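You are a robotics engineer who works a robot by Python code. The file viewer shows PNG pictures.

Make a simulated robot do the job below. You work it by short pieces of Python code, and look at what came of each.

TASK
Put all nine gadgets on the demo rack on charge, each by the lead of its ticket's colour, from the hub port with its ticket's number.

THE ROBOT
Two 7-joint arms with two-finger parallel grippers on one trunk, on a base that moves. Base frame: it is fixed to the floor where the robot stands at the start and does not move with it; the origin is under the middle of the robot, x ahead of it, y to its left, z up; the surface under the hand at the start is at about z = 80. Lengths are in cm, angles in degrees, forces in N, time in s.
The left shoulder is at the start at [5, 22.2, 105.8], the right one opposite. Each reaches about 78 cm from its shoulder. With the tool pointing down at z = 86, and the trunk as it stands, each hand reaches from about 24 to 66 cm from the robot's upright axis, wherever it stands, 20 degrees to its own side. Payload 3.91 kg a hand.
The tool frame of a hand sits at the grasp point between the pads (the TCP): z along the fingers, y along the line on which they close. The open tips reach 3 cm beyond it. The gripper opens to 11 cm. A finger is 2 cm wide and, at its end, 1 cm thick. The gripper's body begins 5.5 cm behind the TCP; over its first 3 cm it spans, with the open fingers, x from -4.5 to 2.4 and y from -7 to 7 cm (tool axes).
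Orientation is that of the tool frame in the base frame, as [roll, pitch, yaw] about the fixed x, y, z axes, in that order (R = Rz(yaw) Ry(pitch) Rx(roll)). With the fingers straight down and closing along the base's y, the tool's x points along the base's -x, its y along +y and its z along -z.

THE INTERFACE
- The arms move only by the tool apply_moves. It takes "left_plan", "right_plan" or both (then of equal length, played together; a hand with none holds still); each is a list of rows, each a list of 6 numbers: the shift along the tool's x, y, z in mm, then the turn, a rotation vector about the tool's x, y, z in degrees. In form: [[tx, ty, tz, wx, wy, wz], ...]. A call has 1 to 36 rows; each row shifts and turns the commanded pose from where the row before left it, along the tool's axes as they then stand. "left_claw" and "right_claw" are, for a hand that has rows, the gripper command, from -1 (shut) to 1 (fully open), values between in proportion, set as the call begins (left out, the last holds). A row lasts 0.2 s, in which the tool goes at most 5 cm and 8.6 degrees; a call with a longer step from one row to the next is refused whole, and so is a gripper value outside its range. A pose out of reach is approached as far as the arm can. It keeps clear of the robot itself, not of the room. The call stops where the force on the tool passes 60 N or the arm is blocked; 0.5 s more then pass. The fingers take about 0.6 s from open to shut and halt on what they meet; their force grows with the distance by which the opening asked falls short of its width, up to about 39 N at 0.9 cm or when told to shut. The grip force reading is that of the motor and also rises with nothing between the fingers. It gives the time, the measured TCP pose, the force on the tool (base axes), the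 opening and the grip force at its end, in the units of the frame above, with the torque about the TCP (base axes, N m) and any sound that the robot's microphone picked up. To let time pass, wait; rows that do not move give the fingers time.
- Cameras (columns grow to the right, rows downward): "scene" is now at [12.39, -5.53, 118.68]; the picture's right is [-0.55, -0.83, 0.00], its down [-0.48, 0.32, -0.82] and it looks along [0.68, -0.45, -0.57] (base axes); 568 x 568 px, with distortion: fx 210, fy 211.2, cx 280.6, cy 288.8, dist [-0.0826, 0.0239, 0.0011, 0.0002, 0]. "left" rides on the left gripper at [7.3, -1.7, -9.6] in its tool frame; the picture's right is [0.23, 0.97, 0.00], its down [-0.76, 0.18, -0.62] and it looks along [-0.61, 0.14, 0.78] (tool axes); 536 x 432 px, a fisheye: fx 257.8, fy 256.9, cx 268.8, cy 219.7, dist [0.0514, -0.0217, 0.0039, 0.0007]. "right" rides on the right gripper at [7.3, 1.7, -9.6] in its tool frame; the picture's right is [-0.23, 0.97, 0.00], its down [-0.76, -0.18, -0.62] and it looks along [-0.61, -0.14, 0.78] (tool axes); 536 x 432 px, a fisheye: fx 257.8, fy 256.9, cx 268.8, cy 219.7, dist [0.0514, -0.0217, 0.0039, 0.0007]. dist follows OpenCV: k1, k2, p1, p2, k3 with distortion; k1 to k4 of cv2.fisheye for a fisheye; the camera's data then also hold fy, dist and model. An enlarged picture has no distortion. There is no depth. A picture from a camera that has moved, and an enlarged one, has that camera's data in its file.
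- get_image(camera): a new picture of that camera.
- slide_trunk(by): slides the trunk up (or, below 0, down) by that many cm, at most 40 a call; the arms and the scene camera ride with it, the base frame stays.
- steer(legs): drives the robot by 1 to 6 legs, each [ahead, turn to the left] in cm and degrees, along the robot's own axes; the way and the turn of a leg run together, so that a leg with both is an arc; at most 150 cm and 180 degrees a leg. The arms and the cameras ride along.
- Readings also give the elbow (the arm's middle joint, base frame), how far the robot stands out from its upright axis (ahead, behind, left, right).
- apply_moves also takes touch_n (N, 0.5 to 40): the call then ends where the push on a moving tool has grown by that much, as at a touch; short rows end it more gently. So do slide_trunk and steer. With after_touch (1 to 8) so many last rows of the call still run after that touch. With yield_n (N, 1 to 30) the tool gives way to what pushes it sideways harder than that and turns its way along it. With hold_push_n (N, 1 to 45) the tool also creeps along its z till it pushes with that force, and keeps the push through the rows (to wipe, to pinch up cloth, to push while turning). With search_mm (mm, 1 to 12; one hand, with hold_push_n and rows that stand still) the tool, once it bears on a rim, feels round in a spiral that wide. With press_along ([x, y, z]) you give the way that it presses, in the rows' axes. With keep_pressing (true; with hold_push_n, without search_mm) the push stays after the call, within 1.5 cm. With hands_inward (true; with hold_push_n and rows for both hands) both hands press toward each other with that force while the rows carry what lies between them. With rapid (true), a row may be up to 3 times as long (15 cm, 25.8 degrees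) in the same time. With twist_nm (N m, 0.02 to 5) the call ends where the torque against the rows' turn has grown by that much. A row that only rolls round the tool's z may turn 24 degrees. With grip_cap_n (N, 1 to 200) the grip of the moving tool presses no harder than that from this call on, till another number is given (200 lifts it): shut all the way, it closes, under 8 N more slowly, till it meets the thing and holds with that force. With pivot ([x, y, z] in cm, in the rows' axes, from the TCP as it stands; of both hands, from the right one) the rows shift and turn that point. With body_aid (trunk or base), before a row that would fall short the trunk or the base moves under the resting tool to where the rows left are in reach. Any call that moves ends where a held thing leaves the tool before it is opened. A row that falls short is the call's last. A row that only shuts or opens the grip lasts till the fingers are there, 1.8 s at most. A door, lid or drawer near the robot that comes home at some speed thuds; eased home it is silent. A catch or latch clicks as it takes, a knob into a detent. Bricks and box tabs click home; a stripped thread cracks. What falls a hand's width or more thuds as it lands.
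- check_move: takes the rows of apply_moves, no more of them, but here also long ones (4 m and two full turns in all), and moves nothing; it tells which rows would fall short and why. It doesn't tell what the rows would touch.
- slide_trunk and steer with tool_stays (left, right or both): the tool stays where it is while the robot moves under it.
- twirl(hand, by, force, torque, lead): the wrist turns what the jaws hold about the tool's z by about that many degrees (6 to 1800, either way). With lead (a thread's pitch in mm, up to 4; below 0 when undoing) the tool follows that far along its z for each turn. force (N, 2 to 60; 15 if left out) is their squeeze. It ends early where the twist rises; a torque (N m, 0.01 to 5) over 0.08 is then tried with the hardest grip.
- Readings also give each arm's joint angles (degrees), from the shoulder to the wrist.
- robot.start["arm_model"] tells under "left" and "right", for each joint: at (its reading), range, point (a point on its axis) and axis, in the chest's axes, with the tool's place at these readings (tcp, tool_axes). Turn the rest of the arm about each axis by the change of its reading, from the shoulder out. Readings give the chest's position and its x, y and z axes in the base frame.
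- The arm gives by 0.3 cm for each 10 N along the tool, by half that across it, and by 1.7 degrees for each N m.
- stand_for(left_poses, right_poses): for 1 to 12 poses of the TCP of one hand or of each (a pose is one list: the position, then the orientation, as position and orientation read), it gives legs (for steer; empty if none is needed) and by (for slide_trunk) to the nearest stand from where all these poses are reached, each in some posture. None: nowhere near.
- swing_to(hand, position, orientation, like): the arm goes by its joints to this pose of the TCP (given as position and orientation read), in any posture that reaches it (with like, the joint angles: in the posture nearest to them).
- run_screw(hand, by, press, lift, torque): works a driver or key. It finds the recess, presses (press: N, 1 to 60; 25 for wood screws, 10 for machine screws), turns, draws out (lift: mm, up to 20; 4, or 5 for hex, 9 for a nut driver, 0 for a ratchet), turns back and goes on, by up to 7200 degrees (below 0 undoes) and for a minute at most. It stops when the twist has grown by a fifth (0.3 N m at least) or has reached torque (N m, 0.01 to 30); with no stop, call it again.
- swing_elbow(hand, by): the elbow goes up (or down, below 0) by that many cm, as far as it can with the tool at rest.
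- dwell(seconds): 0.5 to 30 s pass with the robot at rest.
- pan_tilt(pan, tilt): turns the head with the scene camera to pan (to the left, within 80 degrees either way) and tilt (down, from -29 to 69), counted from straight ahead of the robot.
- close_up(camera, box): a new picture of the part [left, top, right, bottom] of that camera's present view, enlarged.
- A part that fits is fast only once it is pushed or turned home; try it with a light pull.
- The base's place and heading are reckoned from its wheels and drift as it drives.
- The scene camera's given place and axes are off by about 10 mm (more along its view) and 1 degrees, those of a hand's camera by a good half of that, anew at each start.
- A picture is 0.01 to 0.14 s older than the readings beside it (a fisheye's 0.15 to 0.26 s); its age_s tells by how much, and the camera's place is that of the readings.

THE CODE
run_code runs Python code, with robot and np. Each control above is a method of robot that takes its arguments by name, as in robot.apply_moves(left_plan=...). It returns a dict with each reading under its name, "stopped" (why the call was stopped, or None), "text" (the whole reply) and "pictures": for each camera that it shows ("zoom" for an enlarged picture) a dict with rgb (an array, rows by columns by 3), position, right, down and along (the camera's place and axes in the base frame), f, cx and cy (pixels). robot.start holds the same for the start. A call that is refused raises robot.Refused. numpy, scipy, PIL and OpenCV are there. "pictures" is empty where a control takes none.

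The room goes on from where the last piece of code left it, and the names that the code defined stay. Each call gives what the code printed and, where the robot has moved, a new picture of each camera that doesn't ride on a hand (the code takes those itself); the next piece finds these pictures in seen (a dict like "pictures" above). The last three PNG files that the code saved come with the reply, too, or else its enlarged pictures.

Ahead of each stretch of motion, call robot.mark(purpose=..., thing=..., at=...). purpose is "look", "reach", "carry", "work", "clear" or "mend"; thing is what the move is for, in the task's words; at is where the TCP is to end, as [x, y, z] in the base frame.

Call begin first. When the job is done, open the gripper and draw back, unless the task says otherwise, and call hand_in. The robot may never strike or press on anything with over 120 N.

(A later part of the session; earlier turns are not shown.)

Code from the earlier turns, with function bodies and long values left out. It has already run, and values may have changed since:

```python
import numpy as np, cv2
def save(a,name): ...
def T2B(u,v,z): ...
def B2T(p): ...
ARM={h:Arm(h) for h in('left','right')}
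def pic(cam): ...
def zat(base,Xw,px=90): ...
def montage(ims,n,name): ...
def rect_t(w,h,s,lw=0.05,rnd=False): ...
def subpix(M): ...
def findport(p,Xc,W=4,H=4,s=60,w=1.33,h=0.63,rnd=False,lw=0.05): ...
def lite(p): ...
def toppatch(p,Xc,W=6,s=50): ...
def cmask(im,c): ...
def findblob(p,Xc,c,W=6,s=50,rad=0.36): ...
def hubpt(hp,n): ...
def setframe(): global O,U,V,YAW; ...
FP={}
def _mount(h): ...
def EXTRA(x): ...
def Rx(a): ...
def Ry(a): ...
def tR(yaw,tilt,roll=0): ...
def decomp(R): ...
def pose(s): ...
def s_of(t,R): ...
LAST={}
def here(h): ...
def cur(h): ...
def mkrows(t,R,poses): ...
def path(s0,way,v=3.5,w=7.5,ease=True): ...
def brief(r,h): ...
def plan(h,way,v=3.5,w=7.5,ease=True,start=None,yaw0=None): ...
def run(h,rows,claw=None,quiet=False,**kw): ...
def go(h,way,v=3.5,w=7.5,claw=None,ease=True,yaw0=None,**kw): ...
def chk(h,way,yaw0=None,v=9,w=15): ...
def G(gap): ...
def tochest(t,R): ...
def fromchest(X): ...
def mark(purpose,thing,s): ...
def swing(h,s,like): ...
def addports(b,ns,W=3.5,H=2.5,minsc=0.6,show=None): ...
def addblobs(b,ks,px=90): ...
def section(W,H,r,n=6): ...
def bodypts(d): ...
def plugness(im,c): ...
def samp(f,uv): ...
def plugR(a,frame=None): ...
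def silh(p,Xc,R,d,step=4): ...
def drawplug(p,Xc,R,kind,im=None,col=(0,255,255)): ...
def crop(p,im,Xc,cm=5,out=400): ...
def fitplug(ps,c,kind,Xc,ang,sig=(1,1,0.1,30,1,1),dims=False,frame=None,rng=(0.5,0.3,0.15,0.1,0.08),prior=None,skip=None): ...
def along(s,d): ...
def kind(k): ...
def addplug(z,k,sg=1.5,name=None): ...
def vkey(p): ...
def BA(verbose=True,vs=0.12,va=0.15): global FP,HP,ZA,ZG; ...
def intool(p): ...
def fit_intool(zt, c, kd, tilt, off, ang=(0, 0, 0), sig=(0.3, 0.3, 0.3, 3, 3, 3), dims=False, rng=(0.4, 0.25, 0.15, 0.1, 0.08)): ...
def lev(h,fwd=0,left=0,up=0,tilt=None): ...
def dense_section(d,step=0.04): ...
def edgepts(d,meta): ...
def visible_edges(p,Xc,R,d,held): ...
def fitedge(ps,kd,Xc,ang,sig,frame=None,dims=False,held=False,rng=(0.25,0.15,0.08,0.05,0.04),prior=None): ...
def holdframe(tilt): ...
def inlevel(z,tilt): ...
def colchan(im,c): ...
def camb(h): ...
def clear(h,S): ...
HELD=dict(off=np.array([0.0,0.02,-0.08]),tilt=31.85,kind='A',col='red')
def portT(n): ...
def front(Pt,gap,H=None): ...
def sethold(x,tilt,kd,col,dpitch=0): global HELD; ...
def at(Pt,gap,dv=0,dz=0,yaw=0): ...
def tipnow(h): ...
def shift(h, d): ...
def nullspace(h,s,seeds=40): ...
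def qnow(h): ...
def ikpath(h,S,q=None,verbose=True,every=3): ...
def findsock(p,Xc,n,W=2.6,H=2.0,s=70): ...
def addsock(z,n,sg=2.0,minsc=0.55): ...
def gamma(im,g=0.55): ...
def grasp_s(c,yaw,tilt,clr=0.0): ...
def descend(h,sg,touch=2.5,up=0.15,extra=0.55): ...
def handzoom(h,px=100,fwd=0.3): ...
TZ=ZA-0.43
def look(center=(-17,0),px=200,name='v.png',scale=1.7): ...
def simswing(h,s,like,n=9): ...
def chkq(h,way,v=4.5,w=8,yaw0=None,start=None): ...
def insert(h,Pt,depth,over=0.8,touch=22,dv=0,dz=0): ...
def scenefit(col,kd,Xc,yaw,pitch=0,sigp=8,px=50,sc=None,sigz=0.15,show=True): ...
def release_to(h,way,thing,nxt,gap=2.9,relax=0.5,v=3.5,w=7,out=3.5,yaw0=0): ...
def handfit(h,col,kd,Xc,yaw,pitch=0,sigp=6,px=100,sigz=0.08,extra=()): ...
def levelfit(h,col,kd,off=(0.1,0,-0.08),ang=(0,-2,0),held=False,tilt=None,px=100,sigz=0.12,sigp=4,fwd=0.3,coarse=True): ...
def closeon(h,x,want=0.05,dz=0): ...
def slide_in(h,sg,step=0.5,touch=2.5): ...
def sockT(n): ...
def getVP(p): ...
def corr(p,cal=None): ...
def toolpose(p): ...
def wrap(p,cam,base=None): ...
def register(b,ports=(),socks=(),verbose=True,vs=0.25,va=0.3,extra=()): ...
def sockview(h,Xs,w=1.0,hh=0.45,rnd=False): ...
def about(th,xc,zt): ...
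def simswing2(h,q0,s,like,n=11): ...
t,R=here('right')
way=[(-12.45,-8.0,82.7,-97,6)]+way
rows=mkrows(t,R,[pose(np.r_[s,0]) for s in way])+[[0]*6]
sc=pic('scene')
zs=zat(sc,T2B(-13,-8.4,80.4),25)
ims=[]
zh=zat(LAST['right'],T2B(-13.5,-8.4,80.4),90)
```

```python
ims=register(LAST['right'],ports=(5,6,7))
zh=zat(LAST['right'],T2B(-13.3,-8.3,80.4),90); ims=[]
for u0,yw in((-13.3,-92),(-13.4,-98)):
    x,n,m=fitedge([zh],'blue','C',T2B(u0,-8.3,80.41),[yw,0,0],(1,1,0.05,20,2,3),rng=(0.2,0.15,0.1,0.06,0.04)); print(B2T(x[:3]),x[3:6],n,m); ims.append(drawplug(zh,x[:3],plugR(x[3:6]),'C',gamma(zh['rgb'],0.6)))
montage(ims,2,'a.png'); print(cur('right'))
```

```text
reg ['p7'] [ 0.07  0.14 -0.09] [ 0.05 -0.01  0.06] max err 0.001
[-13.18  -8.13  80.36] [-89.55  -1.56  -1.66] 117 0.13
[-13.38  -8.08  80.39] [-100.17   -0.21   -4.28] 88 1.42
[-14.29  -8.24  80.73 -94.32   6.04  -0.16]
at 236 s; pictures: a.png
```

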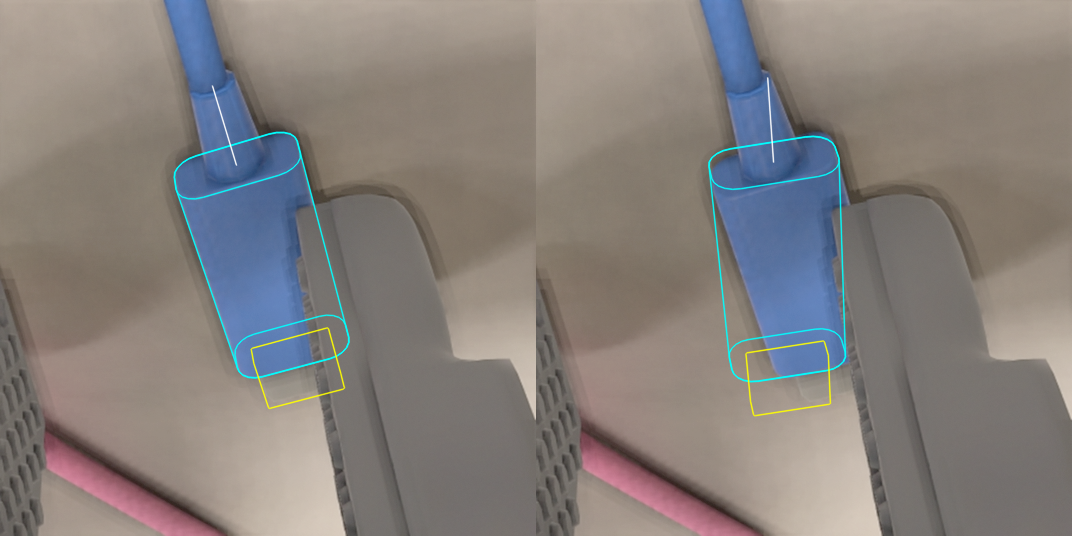

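```python
sg=grasp_s(np.array([-13.18,-8.13,80.4]),-90,10); print(sg)
t,R=here('right'); print(s_of(t,R))
mark('reach','blue lead, gadget plug',sg)
way=[(-13.8,-8.15,80.95,-92.5,8,0),(-13.2,sg[1]+0.1,80.85,-90,10,0)]
r=run('right',mkrows(t,R,[pose(np.array(s)) for s in way]))
here('right'); register(LAST['right'],ports=(5,6,7))
r=descend('right',sg)
x,tl,im=levelfit('right','blue','C',ang=(0,-1,0)); save(im,'a.png')
```

```text
[-13.18  -8.13  80.24 -90.    10.     0.  ]
[-14.29  -8.24  80.73 -94.32   6.04  -0.16]
right t 236.5 stop None F(uvz) [ 0.3 -0.7  0.2] gap 2.78 grip 0.0 q [68.2, 23.3, -87.8, 83.0, -114.4, 89.7, -31.0] tip [-13.31  -8.09  80.88 -90.01  10.    -0.  ]
    ["right joints allow a turn about the tool's z of: [230.0, -140.0]"]
reg ['p7'] [-0.1   0.06 -0.35] [ 0.13  0.06 -0.01] max err 0.002
right t 238.8 stop stopped in row 9 (right hand): the force on the tool changed by as much as was asked; the commanded pose now lies on the row's line, as far along as the tool got F(uvz) [ 0.5 -0.4  0.1] gap 2.78 grip 0.0 q [67.6, 22.9, -88.1, 81.5, -114.6, 88.9, -31.8] tip [-13.13  -8.28  80.26 -90.06   9.9   -0.3 ]
    ["right joints allow a turn about the tool's z of: [230.0, -140.0]", "stopped in row 9 (right hand): the force on the tool changed by as much as was asked; the commanded pose now lies on the row's line, as far along as the tool got"]
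level fit [-0.03 -0.05  0.21  1.   -1.19  0.32] 145 0.22 tilt 9.8
at 239 s; pictures: scene, a.png
```

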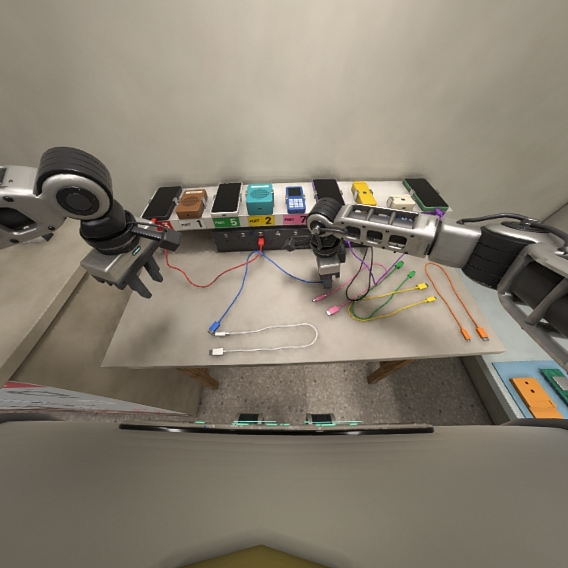

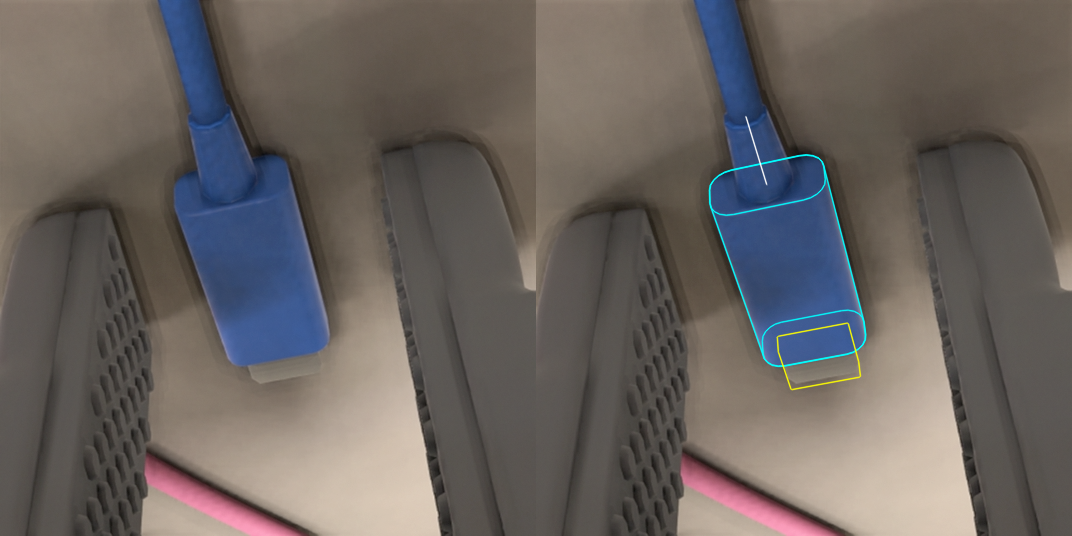

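```python
r=closeon('right',x,want=0.15)
x,tl,im=levelfit('right','blue','C',off=(0.15,0,0.2),ang=(0,-1,0),held=True); save(im,'a.png'); sethold(x,tl,'C','blue'); print(HELD)
print(sockT(8), B2T(FP['g8']))
```

```text
right t 239.5 stop None F(uvz) [-0.8  0.9  0.1] gap 1.07 grip 38.5 q [67.6, 22.7, -88.1, 81.5, -114.6, 89.0, -31.5] tip [-13.21  -7.99  80.28 -89.96  10.    -0.3 ]
    ["right joints allow a turn about the tool's z of: [230.0, -140.0]"]
level fit [ 0.13 -0.02  0.07 -0.25  0.01  0.67] 54 0.25 tilt 9.8
{'tip': array([-1.99, -0.03,  3.27]), 'R': array([[-0.99, -0.01, -0.17],
       [-0.  ,  1.  , -0.01],
       [ 0.17, -0.01, -0.99]]), 'kind': 'C', 'col': 'blue', 'tilt': np.float64(9.792640852668244), 'x': array([ 0.13, -0.02,  0.07, -0.25,  0.01,  0.67,  2.4 ,  1.2 ,  0.68,  0.24])}
[  0.   -29.33  94.82] [  0.   -29.33  94.82]
at 240 s; pictures: scene, a.png
```

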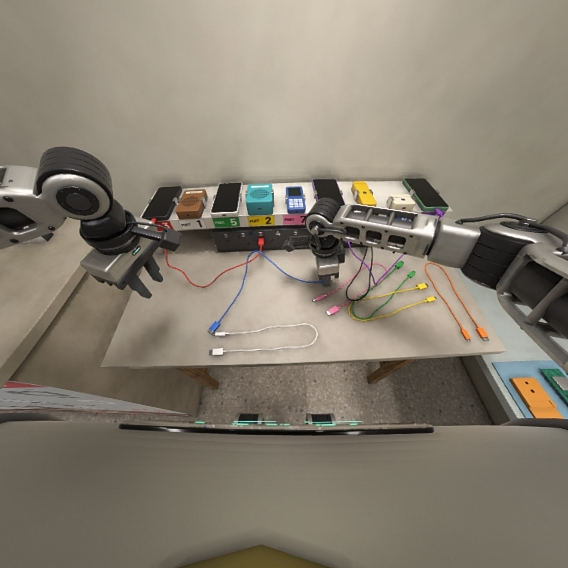

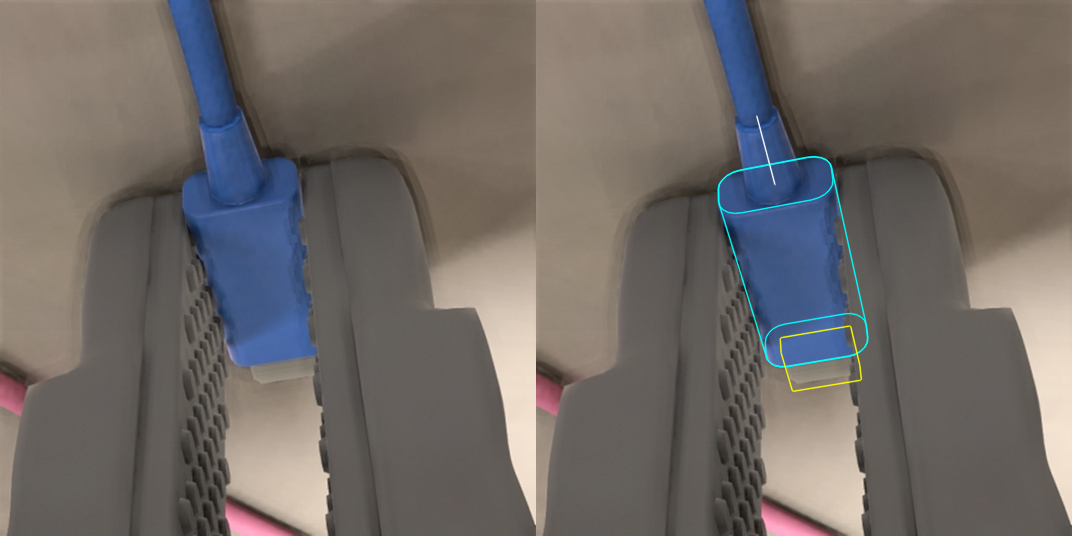

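```python
way=[(-14,-9,85,-88,10),(-18,-15,91,-80,10),(-19,-27,95,-60,10)]
rows,S=plan('right',way,3,7); clear('right',S); txt=chkq('right',way+[(-16,-41,96,-40,10),at(sockT(8),3),at(sockT(8),0.7)]); print(txt,len(rows))
if 'every row' in txt:
    mark('carry','blue lead, gadget plug',at(sockT(8),0))
    r=go('right',way,3,7)
    look((-14,0),200,'v.png',1.7)
```

```text
body max u -6.3, body/camera min z 89.2, tips min z 81.05
every row is in reach 11
right t 242.1 stop None F(uvz) [-1.   0.2  0.3] gap 1.08 grip 39.1 q [79.7, 64.4, -79.4, 113.9, -103.5, 95.7, -74.0] tip [-18.81 -26.87  95.4  -59.88  10.2    0.2 ]
    ["right joints allow a turn about the tool's z of: [250.0, -100.0]"]
at 242 s; pictures: scene, v.png
```

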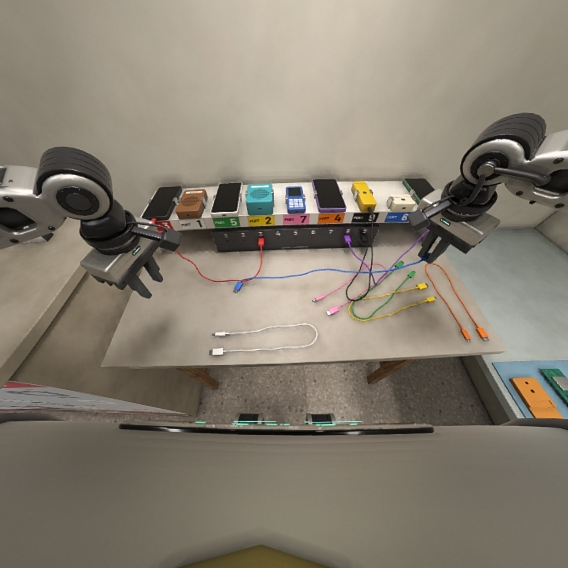

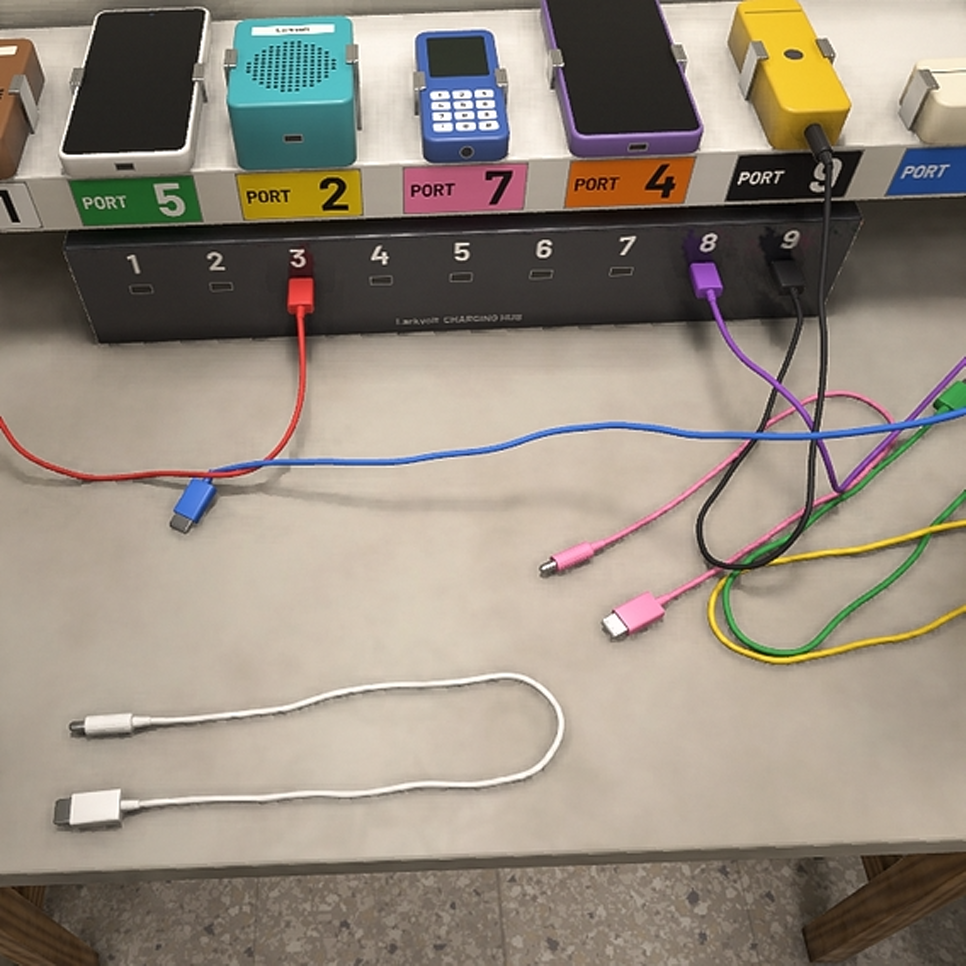

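```python
way=[(-17,-38,96,-42,10)]
r=go('right',way,1.0,7,ease=False,touch_n=5)
look((-14,0),200,'v.png',1.7)
```

```text
right t 248.0 stop None F(uvz) [ 0.6 -0.2  0. ] gap 1.08 grip 38.7 q [78.8, 75.0, -77.3, 101.3, -101.7, 88.4, -114.3] tip [-17.08 -38.04  96.07 -42.11  10.2   -0.  ]
    ["right joints allow a turn about the tool's z of: [280.0, -50.0]"]
at 248 s; pictures: scene, v.png
```

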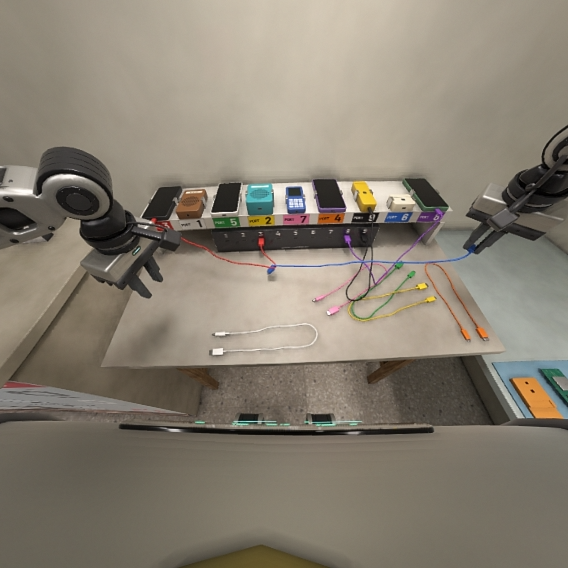

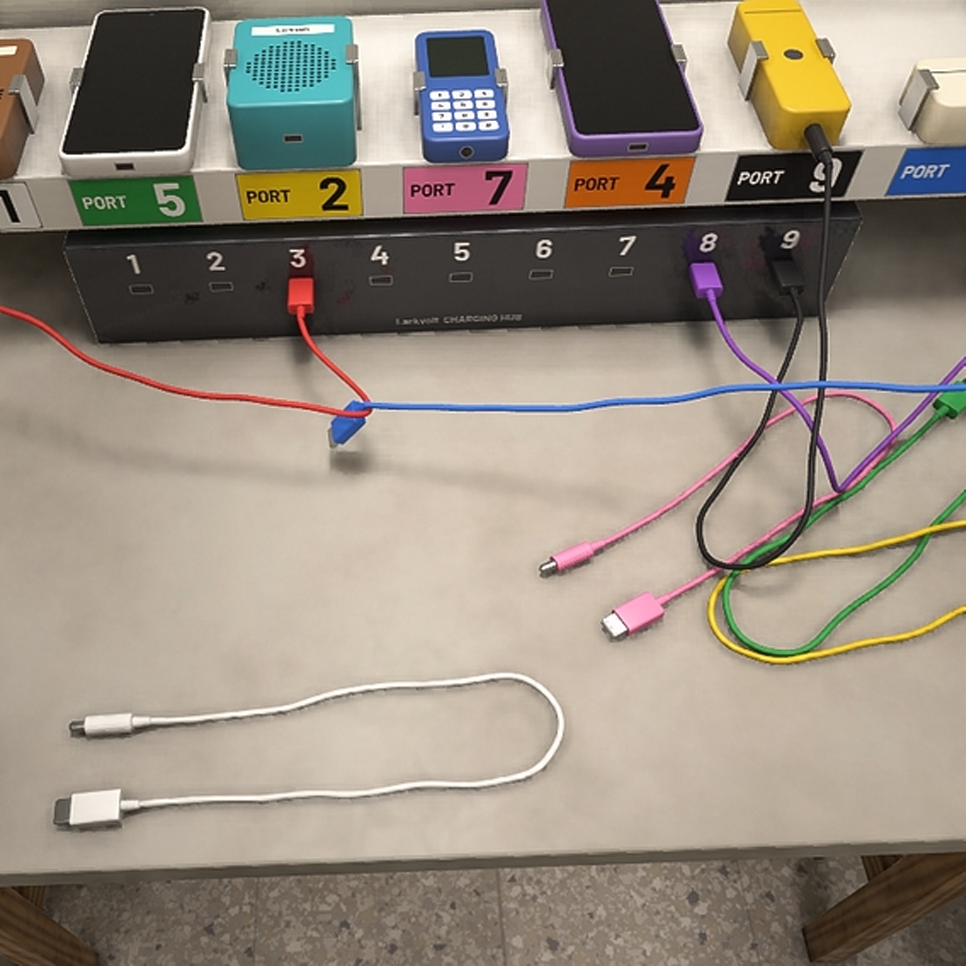

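```python
zs=zat(pic('scene'),T2B(-13,6.5,86),40); save(gamma(zs['rgb'],0.8),'a.png')
way=[(-16.5,-42.5,96.5,-35,10)]
print(chkq('right',way))
r=go('right',way,0.6,7,ease=False,touch_n=4)
look((-14,0),200,'v.png',1.7)
```

```text
every row is in reach
right t 250.7 stop None F(uvz) [0.4 0.2 0.7] gap 1.08 grip 39.5 q [78.7, 77.0, -76.2, 93.8, -99.8, 86.4, -131.0] tip [-16.6  -42.44  96.45 -34.63   9.9   -0.1 ]
    ["right joints allow a turn about the tool's z of: [300.0, -40.0]"]
at 251 s; pictures: scene, a.png, v.png
```

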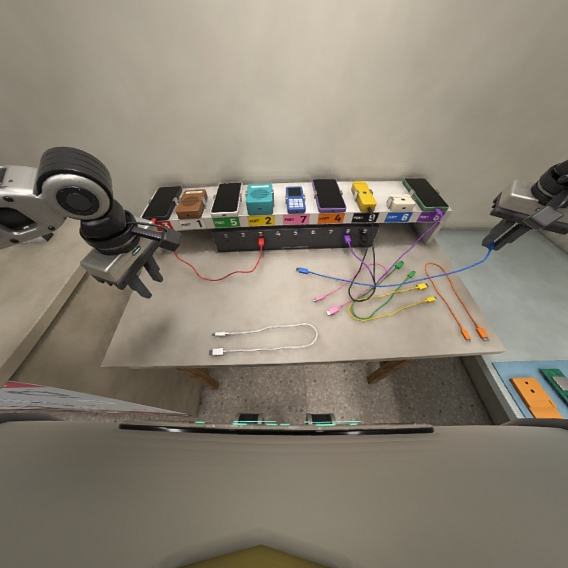

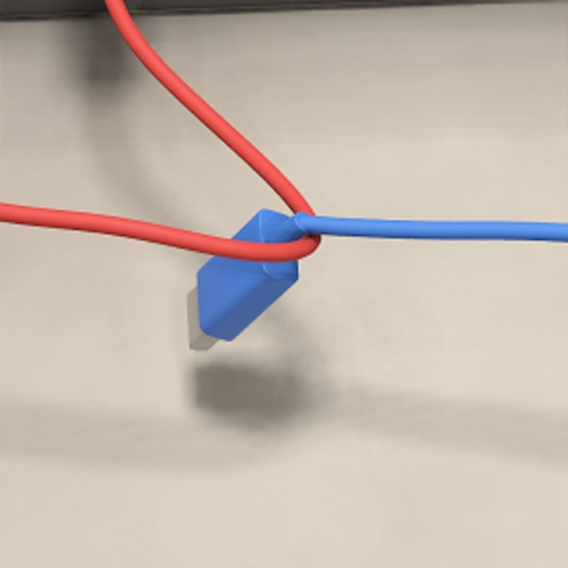

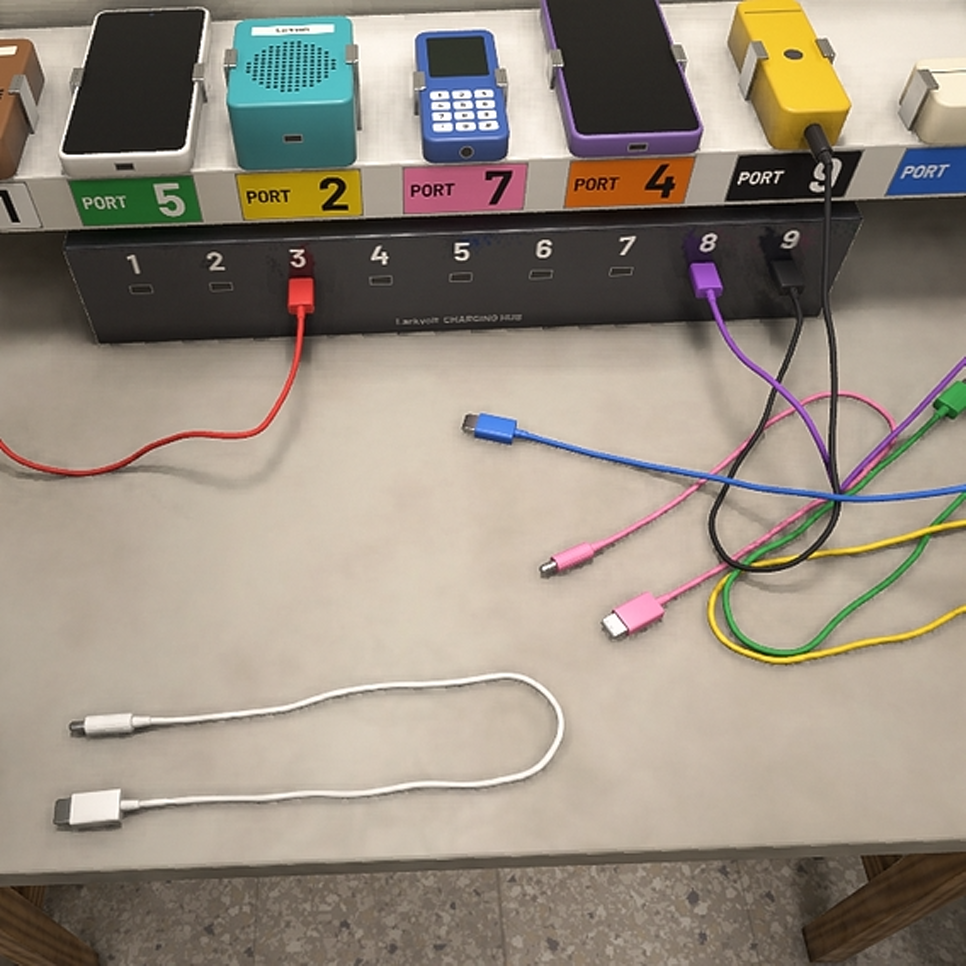

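```python
P=sockT(8); way=[(-12,-34,96,-12,10),at(P,3),at(P,0.7)]
rows,S=plan('right',way,3,7); clear('right',S); txt=chkq('right',way); print(txt,len(rows))
if 'every row' in txt:
    mark('carry','blue lead, gadget plug',at(P,0))
    r=go('right',way,3,7)
    here('right'); ims=register(LAST['right'],ports=(5,6,7),socks=(5,6,8))
    x,tl,im=levelfit('right','blue','C',off=HELD['x'][:3],ang=(0,0,0),held=True,tilt=HELD['tilt']); save(im,'a.png')
    print(tipnow('right')-P, cur('right'))
    save(np.hstack([cv2.resize(sockview('right',FP['g8'],0.9,0.35),(562,432)),LAST['right']['rgb']]),'b.png'); look((-14,-10),200,'v.png',1.5)
```

```text
body max u -99.0, body/camera min z 102.6, tips min z 94.58
every row is in reach 9
right t 253.2 stop None F(uvz) [ 1.3 -0.3  0.1] gap 1.08 grip 38.6 q [83.1, 45.3, -80.5, 68.5, -100.3, 83.7, -159.7] tip [ -2.72 -29.25  94.83   0.35   9.7   -0.79]
    ["right joints allow a turn about the tool's z of: [330.0, -10.0]"]
reg ['g8'] [-0.13  0.13 -0.17] [0.07 0.06 0.03] max err 0.003
level fit [ 0.14 -0.02  0.06 -0.32  0.02  0.78] 53 0.25 tilt 9.8
[-0.73  0.23 -0.11] [ -2.73 -29.09  94.64   0.27   9.66  -0.7 ]
at 253 s; pictures: scene, a.png, b.png, v.png
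```

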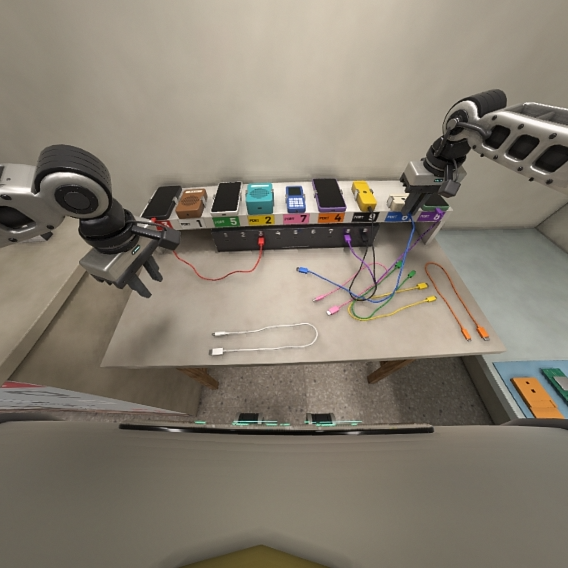

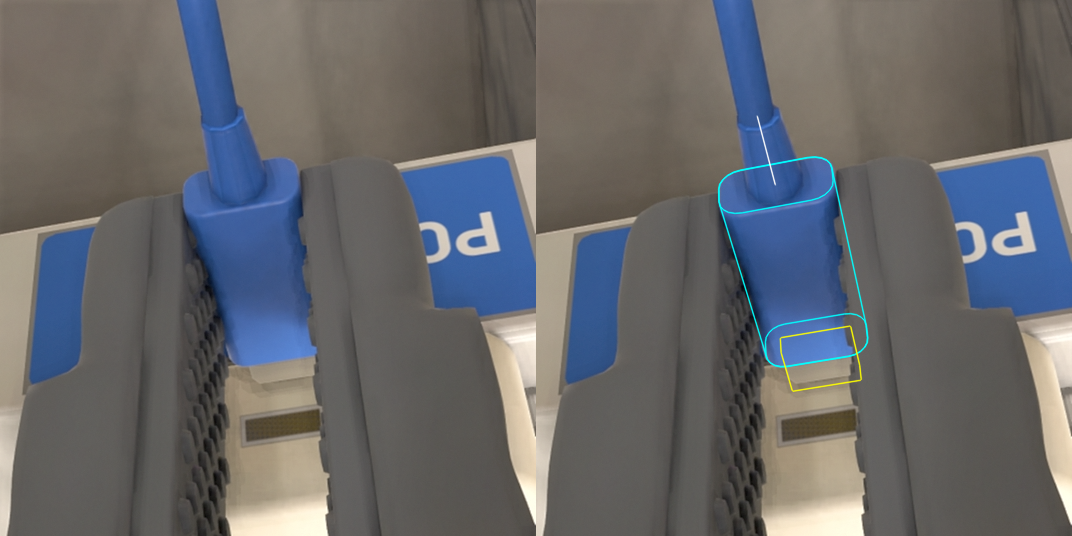

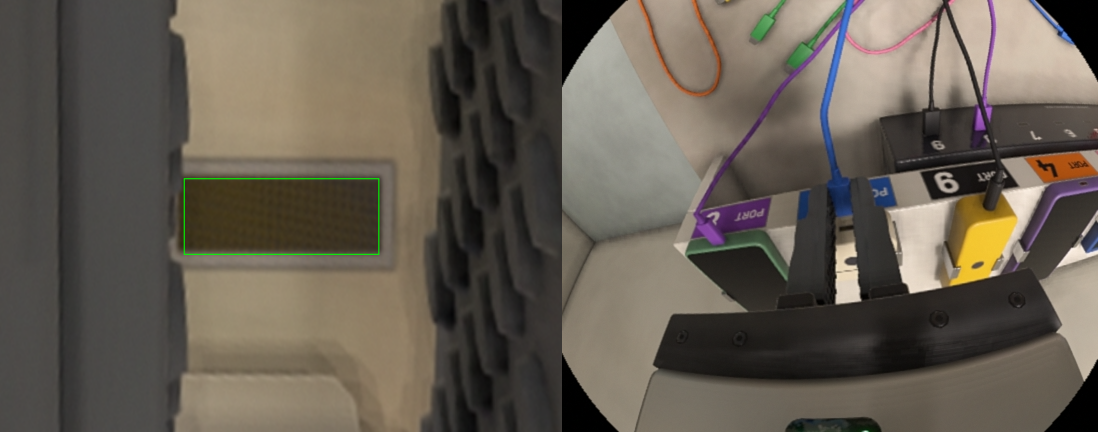

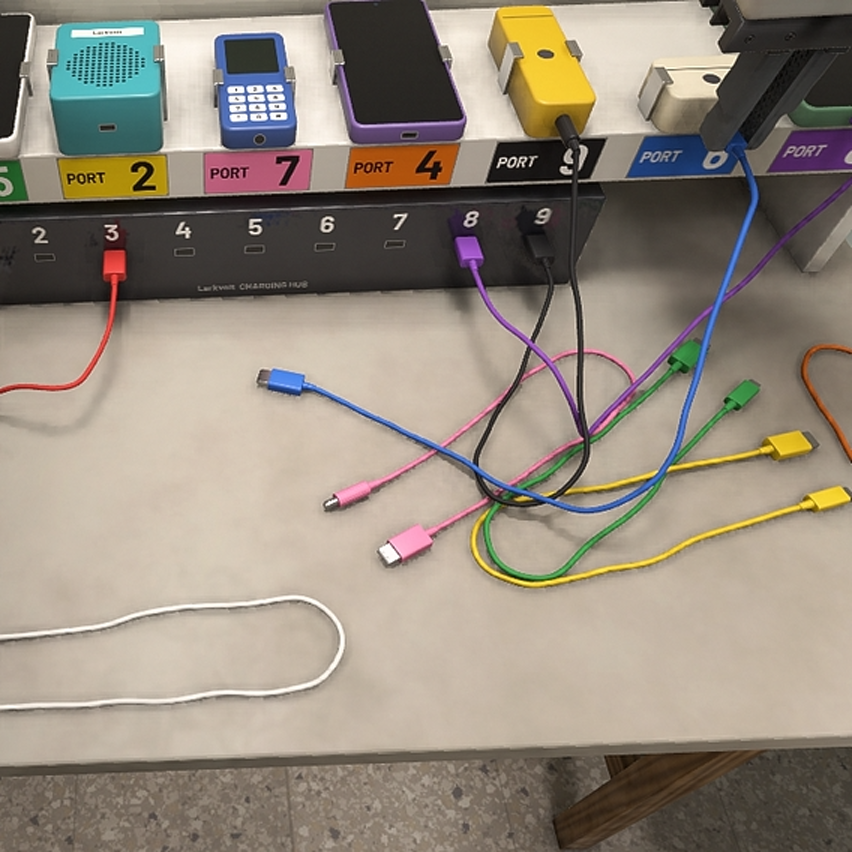

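```python
x2=x.copy(); x2[0]-=0.04; x2[2]+=0.04; x2[3]=0; x2[5]=0.3
sethold(x2,tl,'C','blue'); mark('work','blue lead, gadget plug',at(P,-0.68))
r=insert('right',P,0.68,over=0.7)
here('right'); x,tl,im=levelfit('right','blue','C',off=HELD['x'][:3],ang=(0,0,0),held=True,tilt=HELD['tilt']); save(im,'a.png')
```

```text
right t 255.9 stop None F(uvz) [-10.   -0.1  -1. ] gap 1.08 grip 39.4 q [83.6, 41.2, -80.4, 60.5, -99.7, 83.9, -163.7] tip [ -1.02 -29.45  94.84   0.33   8.9   -0.4 ]
    ["right joints allow a turn about the tool's z of: [340.0, 0.0]", 'heard: snap']
   torque [0.16, 0.27, -0.01] tip-port (unregistered) [ 0.64 -0.06 -0.28]
level fit [ 0.05 -0.06  0.11  0.   -3.55  0.67] 43 0.31 tilt 9.8
at 256 s; pictures: scene, a.png
```

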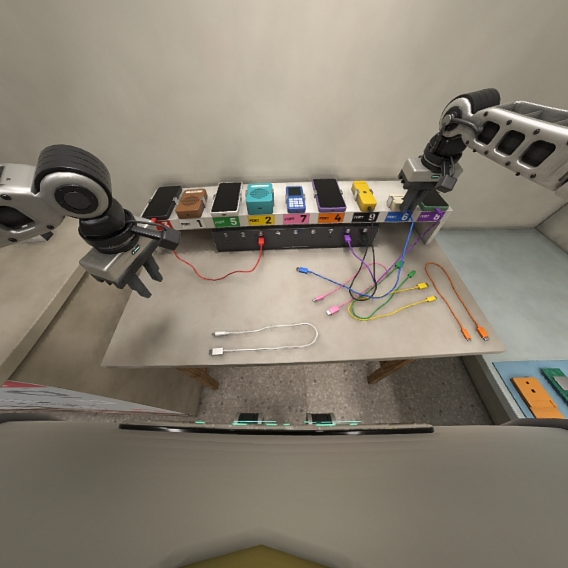

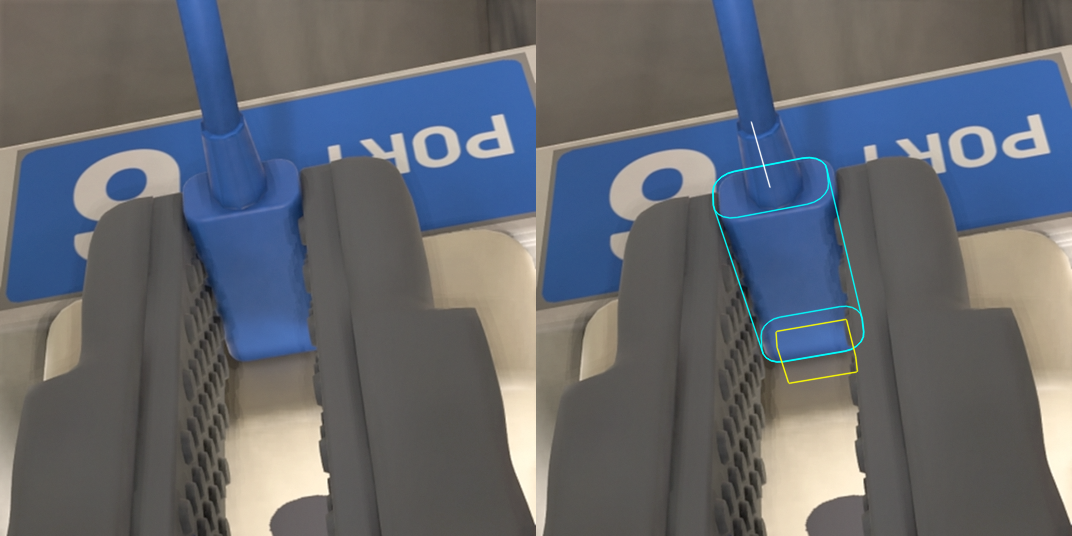

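```python
sc=pic('scene'); xa,im=scenefit('blue','A',T2B(-9.3,-1.5,TZ+0.45),78,sc=sc); save(im,'a.png'); c=B2T(xa[:3])
for h,yw in(('right',xa[3]),('right',65),('right',55),('left',xa[3]),('left',55)):
    print(h,yw); nullspace(h,grasp_s(c,yw,30))
print('port 6'); nullspace('right',np.array([-2.5,-5.2,85,0,30,0.]))
print(ARM['right'].lo,ARM['right'].hi)
```

```text
blue A [-9.16 -1.81 80.56] [72.4   0.16  0.33] 170 0.18
right 72.39798978608343
   [  75.   32. -103.   81.   97.  -41.  -32.] elbow [-31. -32. 111.] m 44
   [ 56.  31. -73.  81.  78. -58. -33.] elbow [-34. -31. 104.] m 54
   [ 44.  26. -54.  81.  66. -69. -37.] elbow [-36. -29.  99.] m 46
   [ 35.  17. -35.  81.  53. -80. -44.] elbow [-38. -25.  95.] m 35
   [ 28.   2. -14.  81.  34. -92. -56.] elbow [-40. -18.  93.] m 23
   [ 27. -17.   9.  81.  10. -99. -74.] elbow [-40.  -9.  93.] m 6
   [  99.   17. -146.   81.  -20.   18.  114.] elbow [-27. -25. 121.] m 1
   [  94.   22. -135.   81.  -47.   23.  133.] elbow [-28. -28. 119.] m 12
   [  56.   31.  -73.   81. -102.   58.  147.] elbow [-34. -31. 104.] m 25
   [  41.   24.  -47.   81. -118.   73.  141.] elbow [-37. -28.  98.] m 31
   [  27.  -12.    3.   81. -163.   98.  111.] elbow [-41. -11.  93.] m 1
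right 65
   [ 100.   17. -146.   85.  146.  -13.  -47.] elbow [-27. -25. 121.] m 1
   [ 55.  32. -73.  85.  72. -56. -21.] elbow [-34. -32. 103.] m 55
   [ 46.  29. -59.  85.  64. -64. -25.] elbow [-36. -30. 100.] m 51
   [ 37.  22. -43.  85.  54. -74. -31.] elbow [-38. -27.  96.] m 41
   [ 30.  13. -28.  85.  44. -82. -39.] elbow [-40. -23.  94.] m 33
   [ 25.   0. -12.  85.  30. -91. -50.] elbow [-41. -17.  92.] m 23
   [ 100.   17. -146.   85.  -34.   13.  133.] elbow [-27. -25. 121.] m 1
   [  53.   32.  -71.   85. -109.   57.  158.] elbow [-35. -31. 103.] m 14
   [  40.   25.  -49.   85. -121.   70.  152.] elbow [-37. -28.  98.] m 20
   [  31.   15.  -31.   85. -133.   80.  143.] elbow [-39. -24.  94.] m 29
   [  24.   -7.   -4.   85. -159.   94.  123.] elbow [-42. -13.  92.] m 5
right 55
   [ 101.   17. -146.   89.  103.   -9.    5.] elbow [-27. -25. 122.] m 1
   [  84.   30. -118.   89.   81.  -29.    8.] elbow [-30. -31. 114.] m 29
   [ 66.  34. -92.  89.  70. -45.   1.] elbow [-33. -33. 108.] m 55
   [ 54.  33. -75.  89.  63. -55.  -5.] elbow [-35. -32. 103.] m 55
   [ 30.  17. -35.  89.  43. -77. -23.] elbow [-40. -25.  94.] m 38
   [ 21. -15.   2.  89.  10. -93. -54.] elbow [-43.  -9.  92.] m 8
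   [  92.   26. -130.   89.  -93.   21. -170.] elbow [-29. -29. 118.] m 2
   [  46.   30.  -62.   89. -122.   61.  171.] elbow [-36. -31. 100.] m 1
   [  36.   23.  -45.   89. -131.   71.  163.] elbow [-39. -28.  96.] m 9
   [  24.    5.  -20.   89. -149.   85.  146.] elbow [-42. -19.  92.] m 15
left 72.39798978608343
left 55
port 6
   [  79.   25. -102.   85.   52.  -61.   72.] elbow [-29. -28. 113.] m 45
   [ 61.  24. -74.  85.  38. -74.  59.] elbow [-31. -28. 105.] m 41
   [ 51.  20. -59.  85.  29. -80.  50.] elbow [-33. -26. 101.] m 35
   [ 41.  13. -44.  85.  18. -84.  39.] elbow [-35. -23.  97.] m 31
   [ 34.   4. -30.  85.   6. -87.  27.] elbow [-37. -18.  94.] m 27
   [ 29. -12. -12.  85. -10. -86.  11.] elbow [-40. -11.  93.] m 11
   [ 107.    7. -146.   85. -107.   32.  -87.] elbow [-27. -20. 125.] m 1
   [  99.   15. -132.   85. -114.   43.  -94.] elbow [-27. -24. 121.] m 15
   [  89.   22. -116.   85. -122.   53. -101.] elbow [-28. -27. 117.] m 31
   [  69.   25.  -87.   85. -136.   69. -115.] elbow [-30. -28. 108.] m 28
[ -66.  -23. -147.    2. -164. -115. -172.] [170. 147. 147. 144. 164. 115. 172.]
at 256 s; pictures: a.png
```

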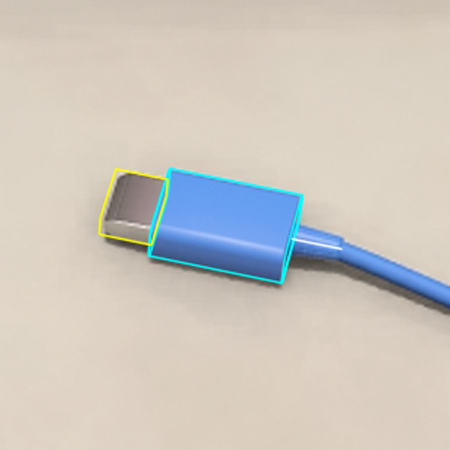

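```python
sg=grasp_s(c,72.4,30); print(sg, along(sg,-12))
for s1 in [(-14,-25,100,0,15),(-20,-20,99,10,15)]:
    S=path(cur('right'),[along(cur('right'),-3.5),s1],3.5,7); Q=ikpath('right',S,verbose=False)
    q1=np.array(Q[-1] if not isinstance(Q,tuple) else Q[0][-1]); print(s1,q1.round())
    simswing2('right',q1,(-16,-6,94,65,28),(80,45,-95,105,90,-50,-20))
```

```text
[-9.16 -1.81 80.55 72.4  30.    0.  ] [-10.97  -7.53  90.94  72.4   30.     0.  ]
(-14, -25, 100, 0, 15) -137.0
[ 86.  51. -94. 113.  88. -56.  -6.] 0.0
  tip [-55.   3.  93.] body maxu -52 minz 96 wrist [-65.  -3. 111.] elbow [-38.   2. 103.]
  tip [-51.   9.  93.] body maxu -53 minz 92 wrist [-68.   8. 106.] elbow [-40.   8. 113.]
  tip [-51.  12.  93.] body maxu -56 minz 90 wrist [-71.  16. 102.] elbow [-48.  12. 119.]
  tip [-56.  13.  89.] body maxu -60 minz 85 wrist [-75.  22.  96.] elbow [-58.  13. 118.]
  tip [-60.  11.  78.] body maxu -62 minz 74 wrist [-76.  23.  87.] elbow [-65.  11. 110.]
  tip [-59.   5.  65.] body maxu -58 minz 62 wrist [-72.  19.  75.] elbow [-64.   5. 100.]
  tip [-52.  -3.  54.] body maxu -47 minz 53 wrist [-60.  13.  67.] elbow [-57.  -3.  92.]
  tip [-41.  -9.  50.] body maxu -35 minz 52 wrist [-43.   5.  67.] elbow [-46. -12.  90.]
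  tip [-27. -11.  57.] body maxu -19 minz 62 wrist [-27.  -3.  77.] elbow [-37. -22.  96.]
  tip [-17.  -9.  73.] body maxu -10 minz 81 wrist [-18. -10.  95.] elbow [-33. -32. 106.]
  tip [-16.  -6.  94.] body maxu -10 minz 100 wrist [-20. -15. 113.] elbow [-36. -39. 116.]
(-20, -20, 99, 10, 15) -133.0
[ 86.  51. -94. 113.  88. -56.  -6.] 0.0
  tip [-55.   5.  93.] body maxu -52 minz 96 wrist [-66.  -1. 112.] elbow [-38.   3. 104.]
  tip [-52.  10.  93.] body maxu -53 minz 93 wrist [-69.   9. 107.] elbow [-41.   9. 114.]
  tip [-53.  13.  93.] body maxu -57 minz 90 wrist [-72.  17. 102.] elbow [-50.  13. 119.]
  tip [-58.  13.  87.] body maxu -61 minz 84 wrist [-76.  22.  95.] elbow [-59.  13. 117.]
  tip [-61.  10.  76.] body maxu -63 minz 73 wrist [-77.  22.  86.] elbow [-65.  10. 109.]
  tip [-59.   4.  63.] body maxu -57 minz 60 wrist [-71.  19.  75.] elbow [-64.   5.  99.]
  tip [-52.  -4.  53.] body maxu -46 minz 52 wrist [-59.  12.  67.] elbow [-57.  -3.  91.]
  tip [-40.  -9.  50.] body maxu -34 minz 52 wrist [-42.   5.  68.] elbow [-46. -13.  90.]
  tip [-26. -10.  57.] body maxu -19 minz 63 wrist [-26.  -3.  78.] elbow [-36. -23.  96.]
  tip [-16.  -9.  73.] body maxu -9 minz 81 wrist [-18. -10.  95.] elbow [-33. -32. 106.]
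  tip [-16.  -6.  94.] body maxu -10 minz 100 wrist [-20. -15. 113.] elbow [-36. -39. 116.]
at 256 s; pictures: none, as the robot has not moved
```

```python
for s1 in [(-14,-25,100,0,15),(-20,-20,99,10,15)]:
    S=path(cur('right'),[along(cur('right'),-3.5),s1],3.5,7); q1=np.array(ikpath('right',S,verbose=False)); print(s1,q1.round())
    simswing2('right',q1,(-16,-6,94,65,28),(80,45,-95,105,90,-50,-20))
```

```text
(-14, -25, 100, 0, 15) [  97.   65.  -92.  110.  -96.   82. -137.]
[ 86.  51. -94. 113.  88. -56.  -6.] 0.0
  tip [-14. -25. 100.] body maxu -12 minz 108 wrist [-20. -25. 121.] elbow [-42. -43. 120.]
  tip [-15. -16. 101.] body maxu -11 minz 105 wrist [-20. -24. 120.] elbow [-41. -43. 119.]
  tip [-17.  -8. 104.] body maxu -10 minz 104 wrist [-19. -23. 120.] elbow [-41. -42. 119.]
  tip [-16.  -3. 109.] body maxu -9 minz 106 wrist [-19. -22. 119.] elbow [-40. -42. 119.]
  tip [-14.  -0. 114.] body maxu -8 minz 109 wrist [-19. -21. 118.] elbow [-40. -42. 119.]
  tip [-10.  -0. 116.] body maxu -7 minz 110 wrist [-19. -20. 117.] elbow [-39. -41. 118.]
  tip [ -6.  -2. 115.] body maxu -6 minz 108 wrist [-20. -19. 116.] elbow [-38. -41. 118.]
  tip [ -4.  -4. 111.] body maxu -6 minz 105 wrist [-20. -18. 116.] elbow [-38. -41. 118.]
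  tip [ -4.  -5. 105.] body maxu -6 minz 102 wrist [-20. -17. 115.] elbow [-37. -40. 117.]
  tip [-9. -6. 99.] body maxu -7 minz 100 wrist [-20. -16. 114.] elbow [-37. -40. 117.]
  tip [-16.  -6.  94.] body maxu -10 minz 100 wrist [-20. -15. 113.] elbow [-36. -39. 116.]
(-20, -20, 99, 10, 15) [  95.   67.  -91.  125.  -97.   82. -133.]
[ 86.  51. -94. 113.  88. -56.  -6.] 0.0
  tip [-20. -20.  99.] body maxu -17 minz 107 wrist [-26. -21. 120.] elbow [-43. -44. 119.]
  tip [-23. -12. 100.] body maxu -19 minz 104 wrist [-25. -21. 120.] elbow [-43. -43. 119.]
  tip [-24.  -5. 103.] body maxu -17 minz 104 wrist [-24. -20. 119.] elbow [-42. -43. 119.]
  tip [-23.   0. 109.] body maxu -15 minz 105 wrist [-24. -19. 118.] elbow [-41. -43. 118.]
  tip [-20.   2. 113.] body maxu -14 minz 109 wrist [-23. -19. 118.] elbow [-40. -42. 118.]
  tip [-15.   2. 116.] body maxu -11 minz 110 wrist [-23. -18. 117.] elbow [-40. -42. 118.]
  tip [-10.   1. 115.] body maxu -9 minz 107 wrist [-22. -18. 116.] elbow [-39. -41. 118.]
  tip [ -7.  -2. 111.] body maxu -8 minz 105 wrist [-22. -17. 116.] elbow [-38. -41. 117.]
  tip [ -6.  -4. 105.] body maxu -7 minz 102 wrist [-21. -17. 115.] elbow [-38. -40. 117.]
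  tip [-10.  -5.  99.] body maxu -8 minz 100 wrist [-21. -16. 114.] elbow [-37. -40. 117.]
  tip [-16.  -6.  94.] body maxu -10 minz 100 wrist [-20. -15. 113.] elbow [-36. -39. 116.]
at 256 s; pictures: none, as the robot has not moved
```

```python
r=release_to('right',[(-17,-23,99.5,5,15)],'blue lead, gadget plug','blue lead, hub plug',gap=3.2,relax=0.4)
if r is not None:
    mark('reach','blue lead, hub plug',sg)
    r=swing('right',(-15,-6.5,93.5,67,29),(80,45,-95,105,90,-50,-20))
    sc=pic('scene'); save(zat(sc,FP['g8'],40)['rgb'],'b.png')
    way=[along(sg,-7),along(sg,-3)]; rows,S=plan('right',way,3,7); clear('right',S); print(chkq('right',way))
    here('right'); x,im=handfit('right','blue','A',xa[:3],72,0,px=60); save(im,'a.png')
```

```text
body max u -99.0, body/camera min z 104.0, tips min z 95.84
right t 259.4 stop None F(uvz) [ 0.2 -0.1 -0.3] gap 3.16 grip 0.0 q [83.6, 66.6, -76.2, 118.1, -99.6, 87.4, -135.9] tip [-16.78 -23.15  99.65   4.31  15.5   -0.29]
    ["right joints allow a turn about the tool's z of: [310.0, -30.0]"]
right t 264.2 stop None F(uvz) [0.9 0.3 1. ] gap 3.16 grip 0.0 q [82.6, 51.5, -90.4, 110.4, 89.5, -57.3, -11.8] tip [-14.96  -6.47  93.46  67.03  29.     0.26]
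body max u -3.0, body/camera min z 88.3, tips min z 82.65
every row is in reach
blue A [-9.17 -1.96 80.36] [71.7   0.08  0.32] 204 0.37
at 264 s; pictures: scene, b.png, a.png
```

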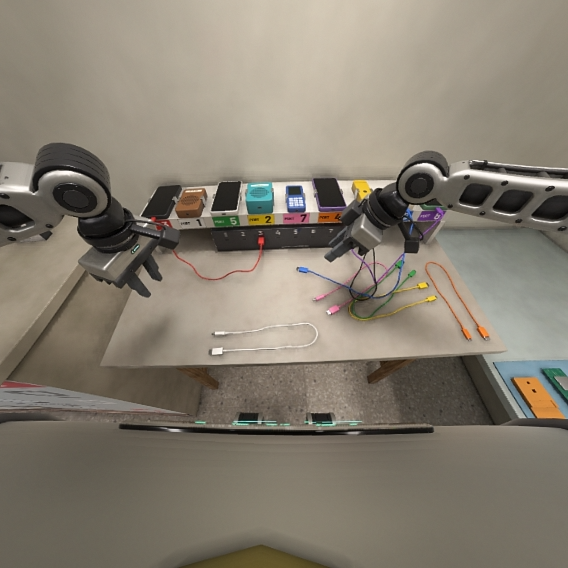

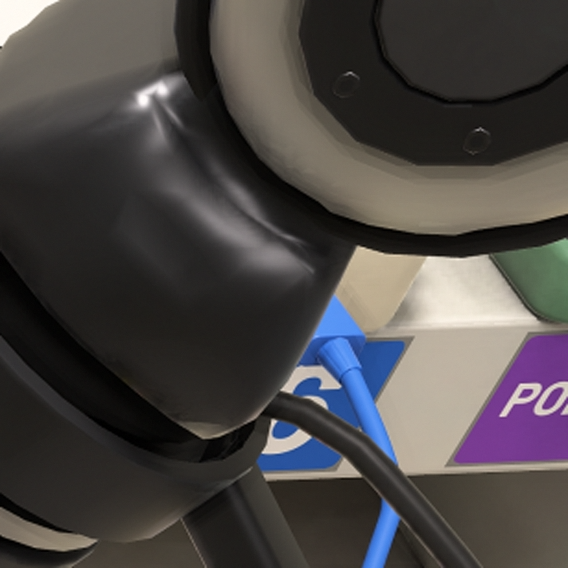

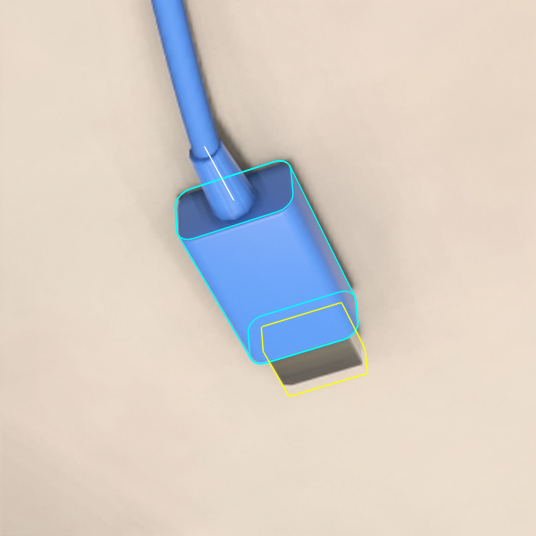

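```python
sg=grasp_s(np.array([-9.16,-1.87,80.5]),72,30); way=[along(sg,-7),along(sg,-3)]
r=go('right',way,3,7)
here('right'); ims=register(LAST['right'],ports=(4,5,6,7))
x,im=handfit('right','blue','A',T2B(-9.16,-1.87,80.5),72,0); save(np.hstack([im[:432],LAST['right']['rgb']]),'a.png')
```

```text
right t 265.9 stop None F(uvz) [-0.4  0.2 -0.5] gap 3.16 grip 0.1 q [71.5, 36.9, -92.8, 87.0, 89.7, -48.1, -28.8] tip [-9.62 -3.32 83.15 71.94 30.   -0.43]
    ["right joints allow a turn about the tool's z of: [200.0, -140.0]"]
reg ['p5', 'p6', 'p7'] [-0.02  0.14  0.2 ] [-0.06 -0.04  0.09] max err 0.005
blue A [-9.05 -1.69 80.4 ] [71.83  0.56  0.34] 195 0.26
at 266 s; pictures: scene, a.png
```

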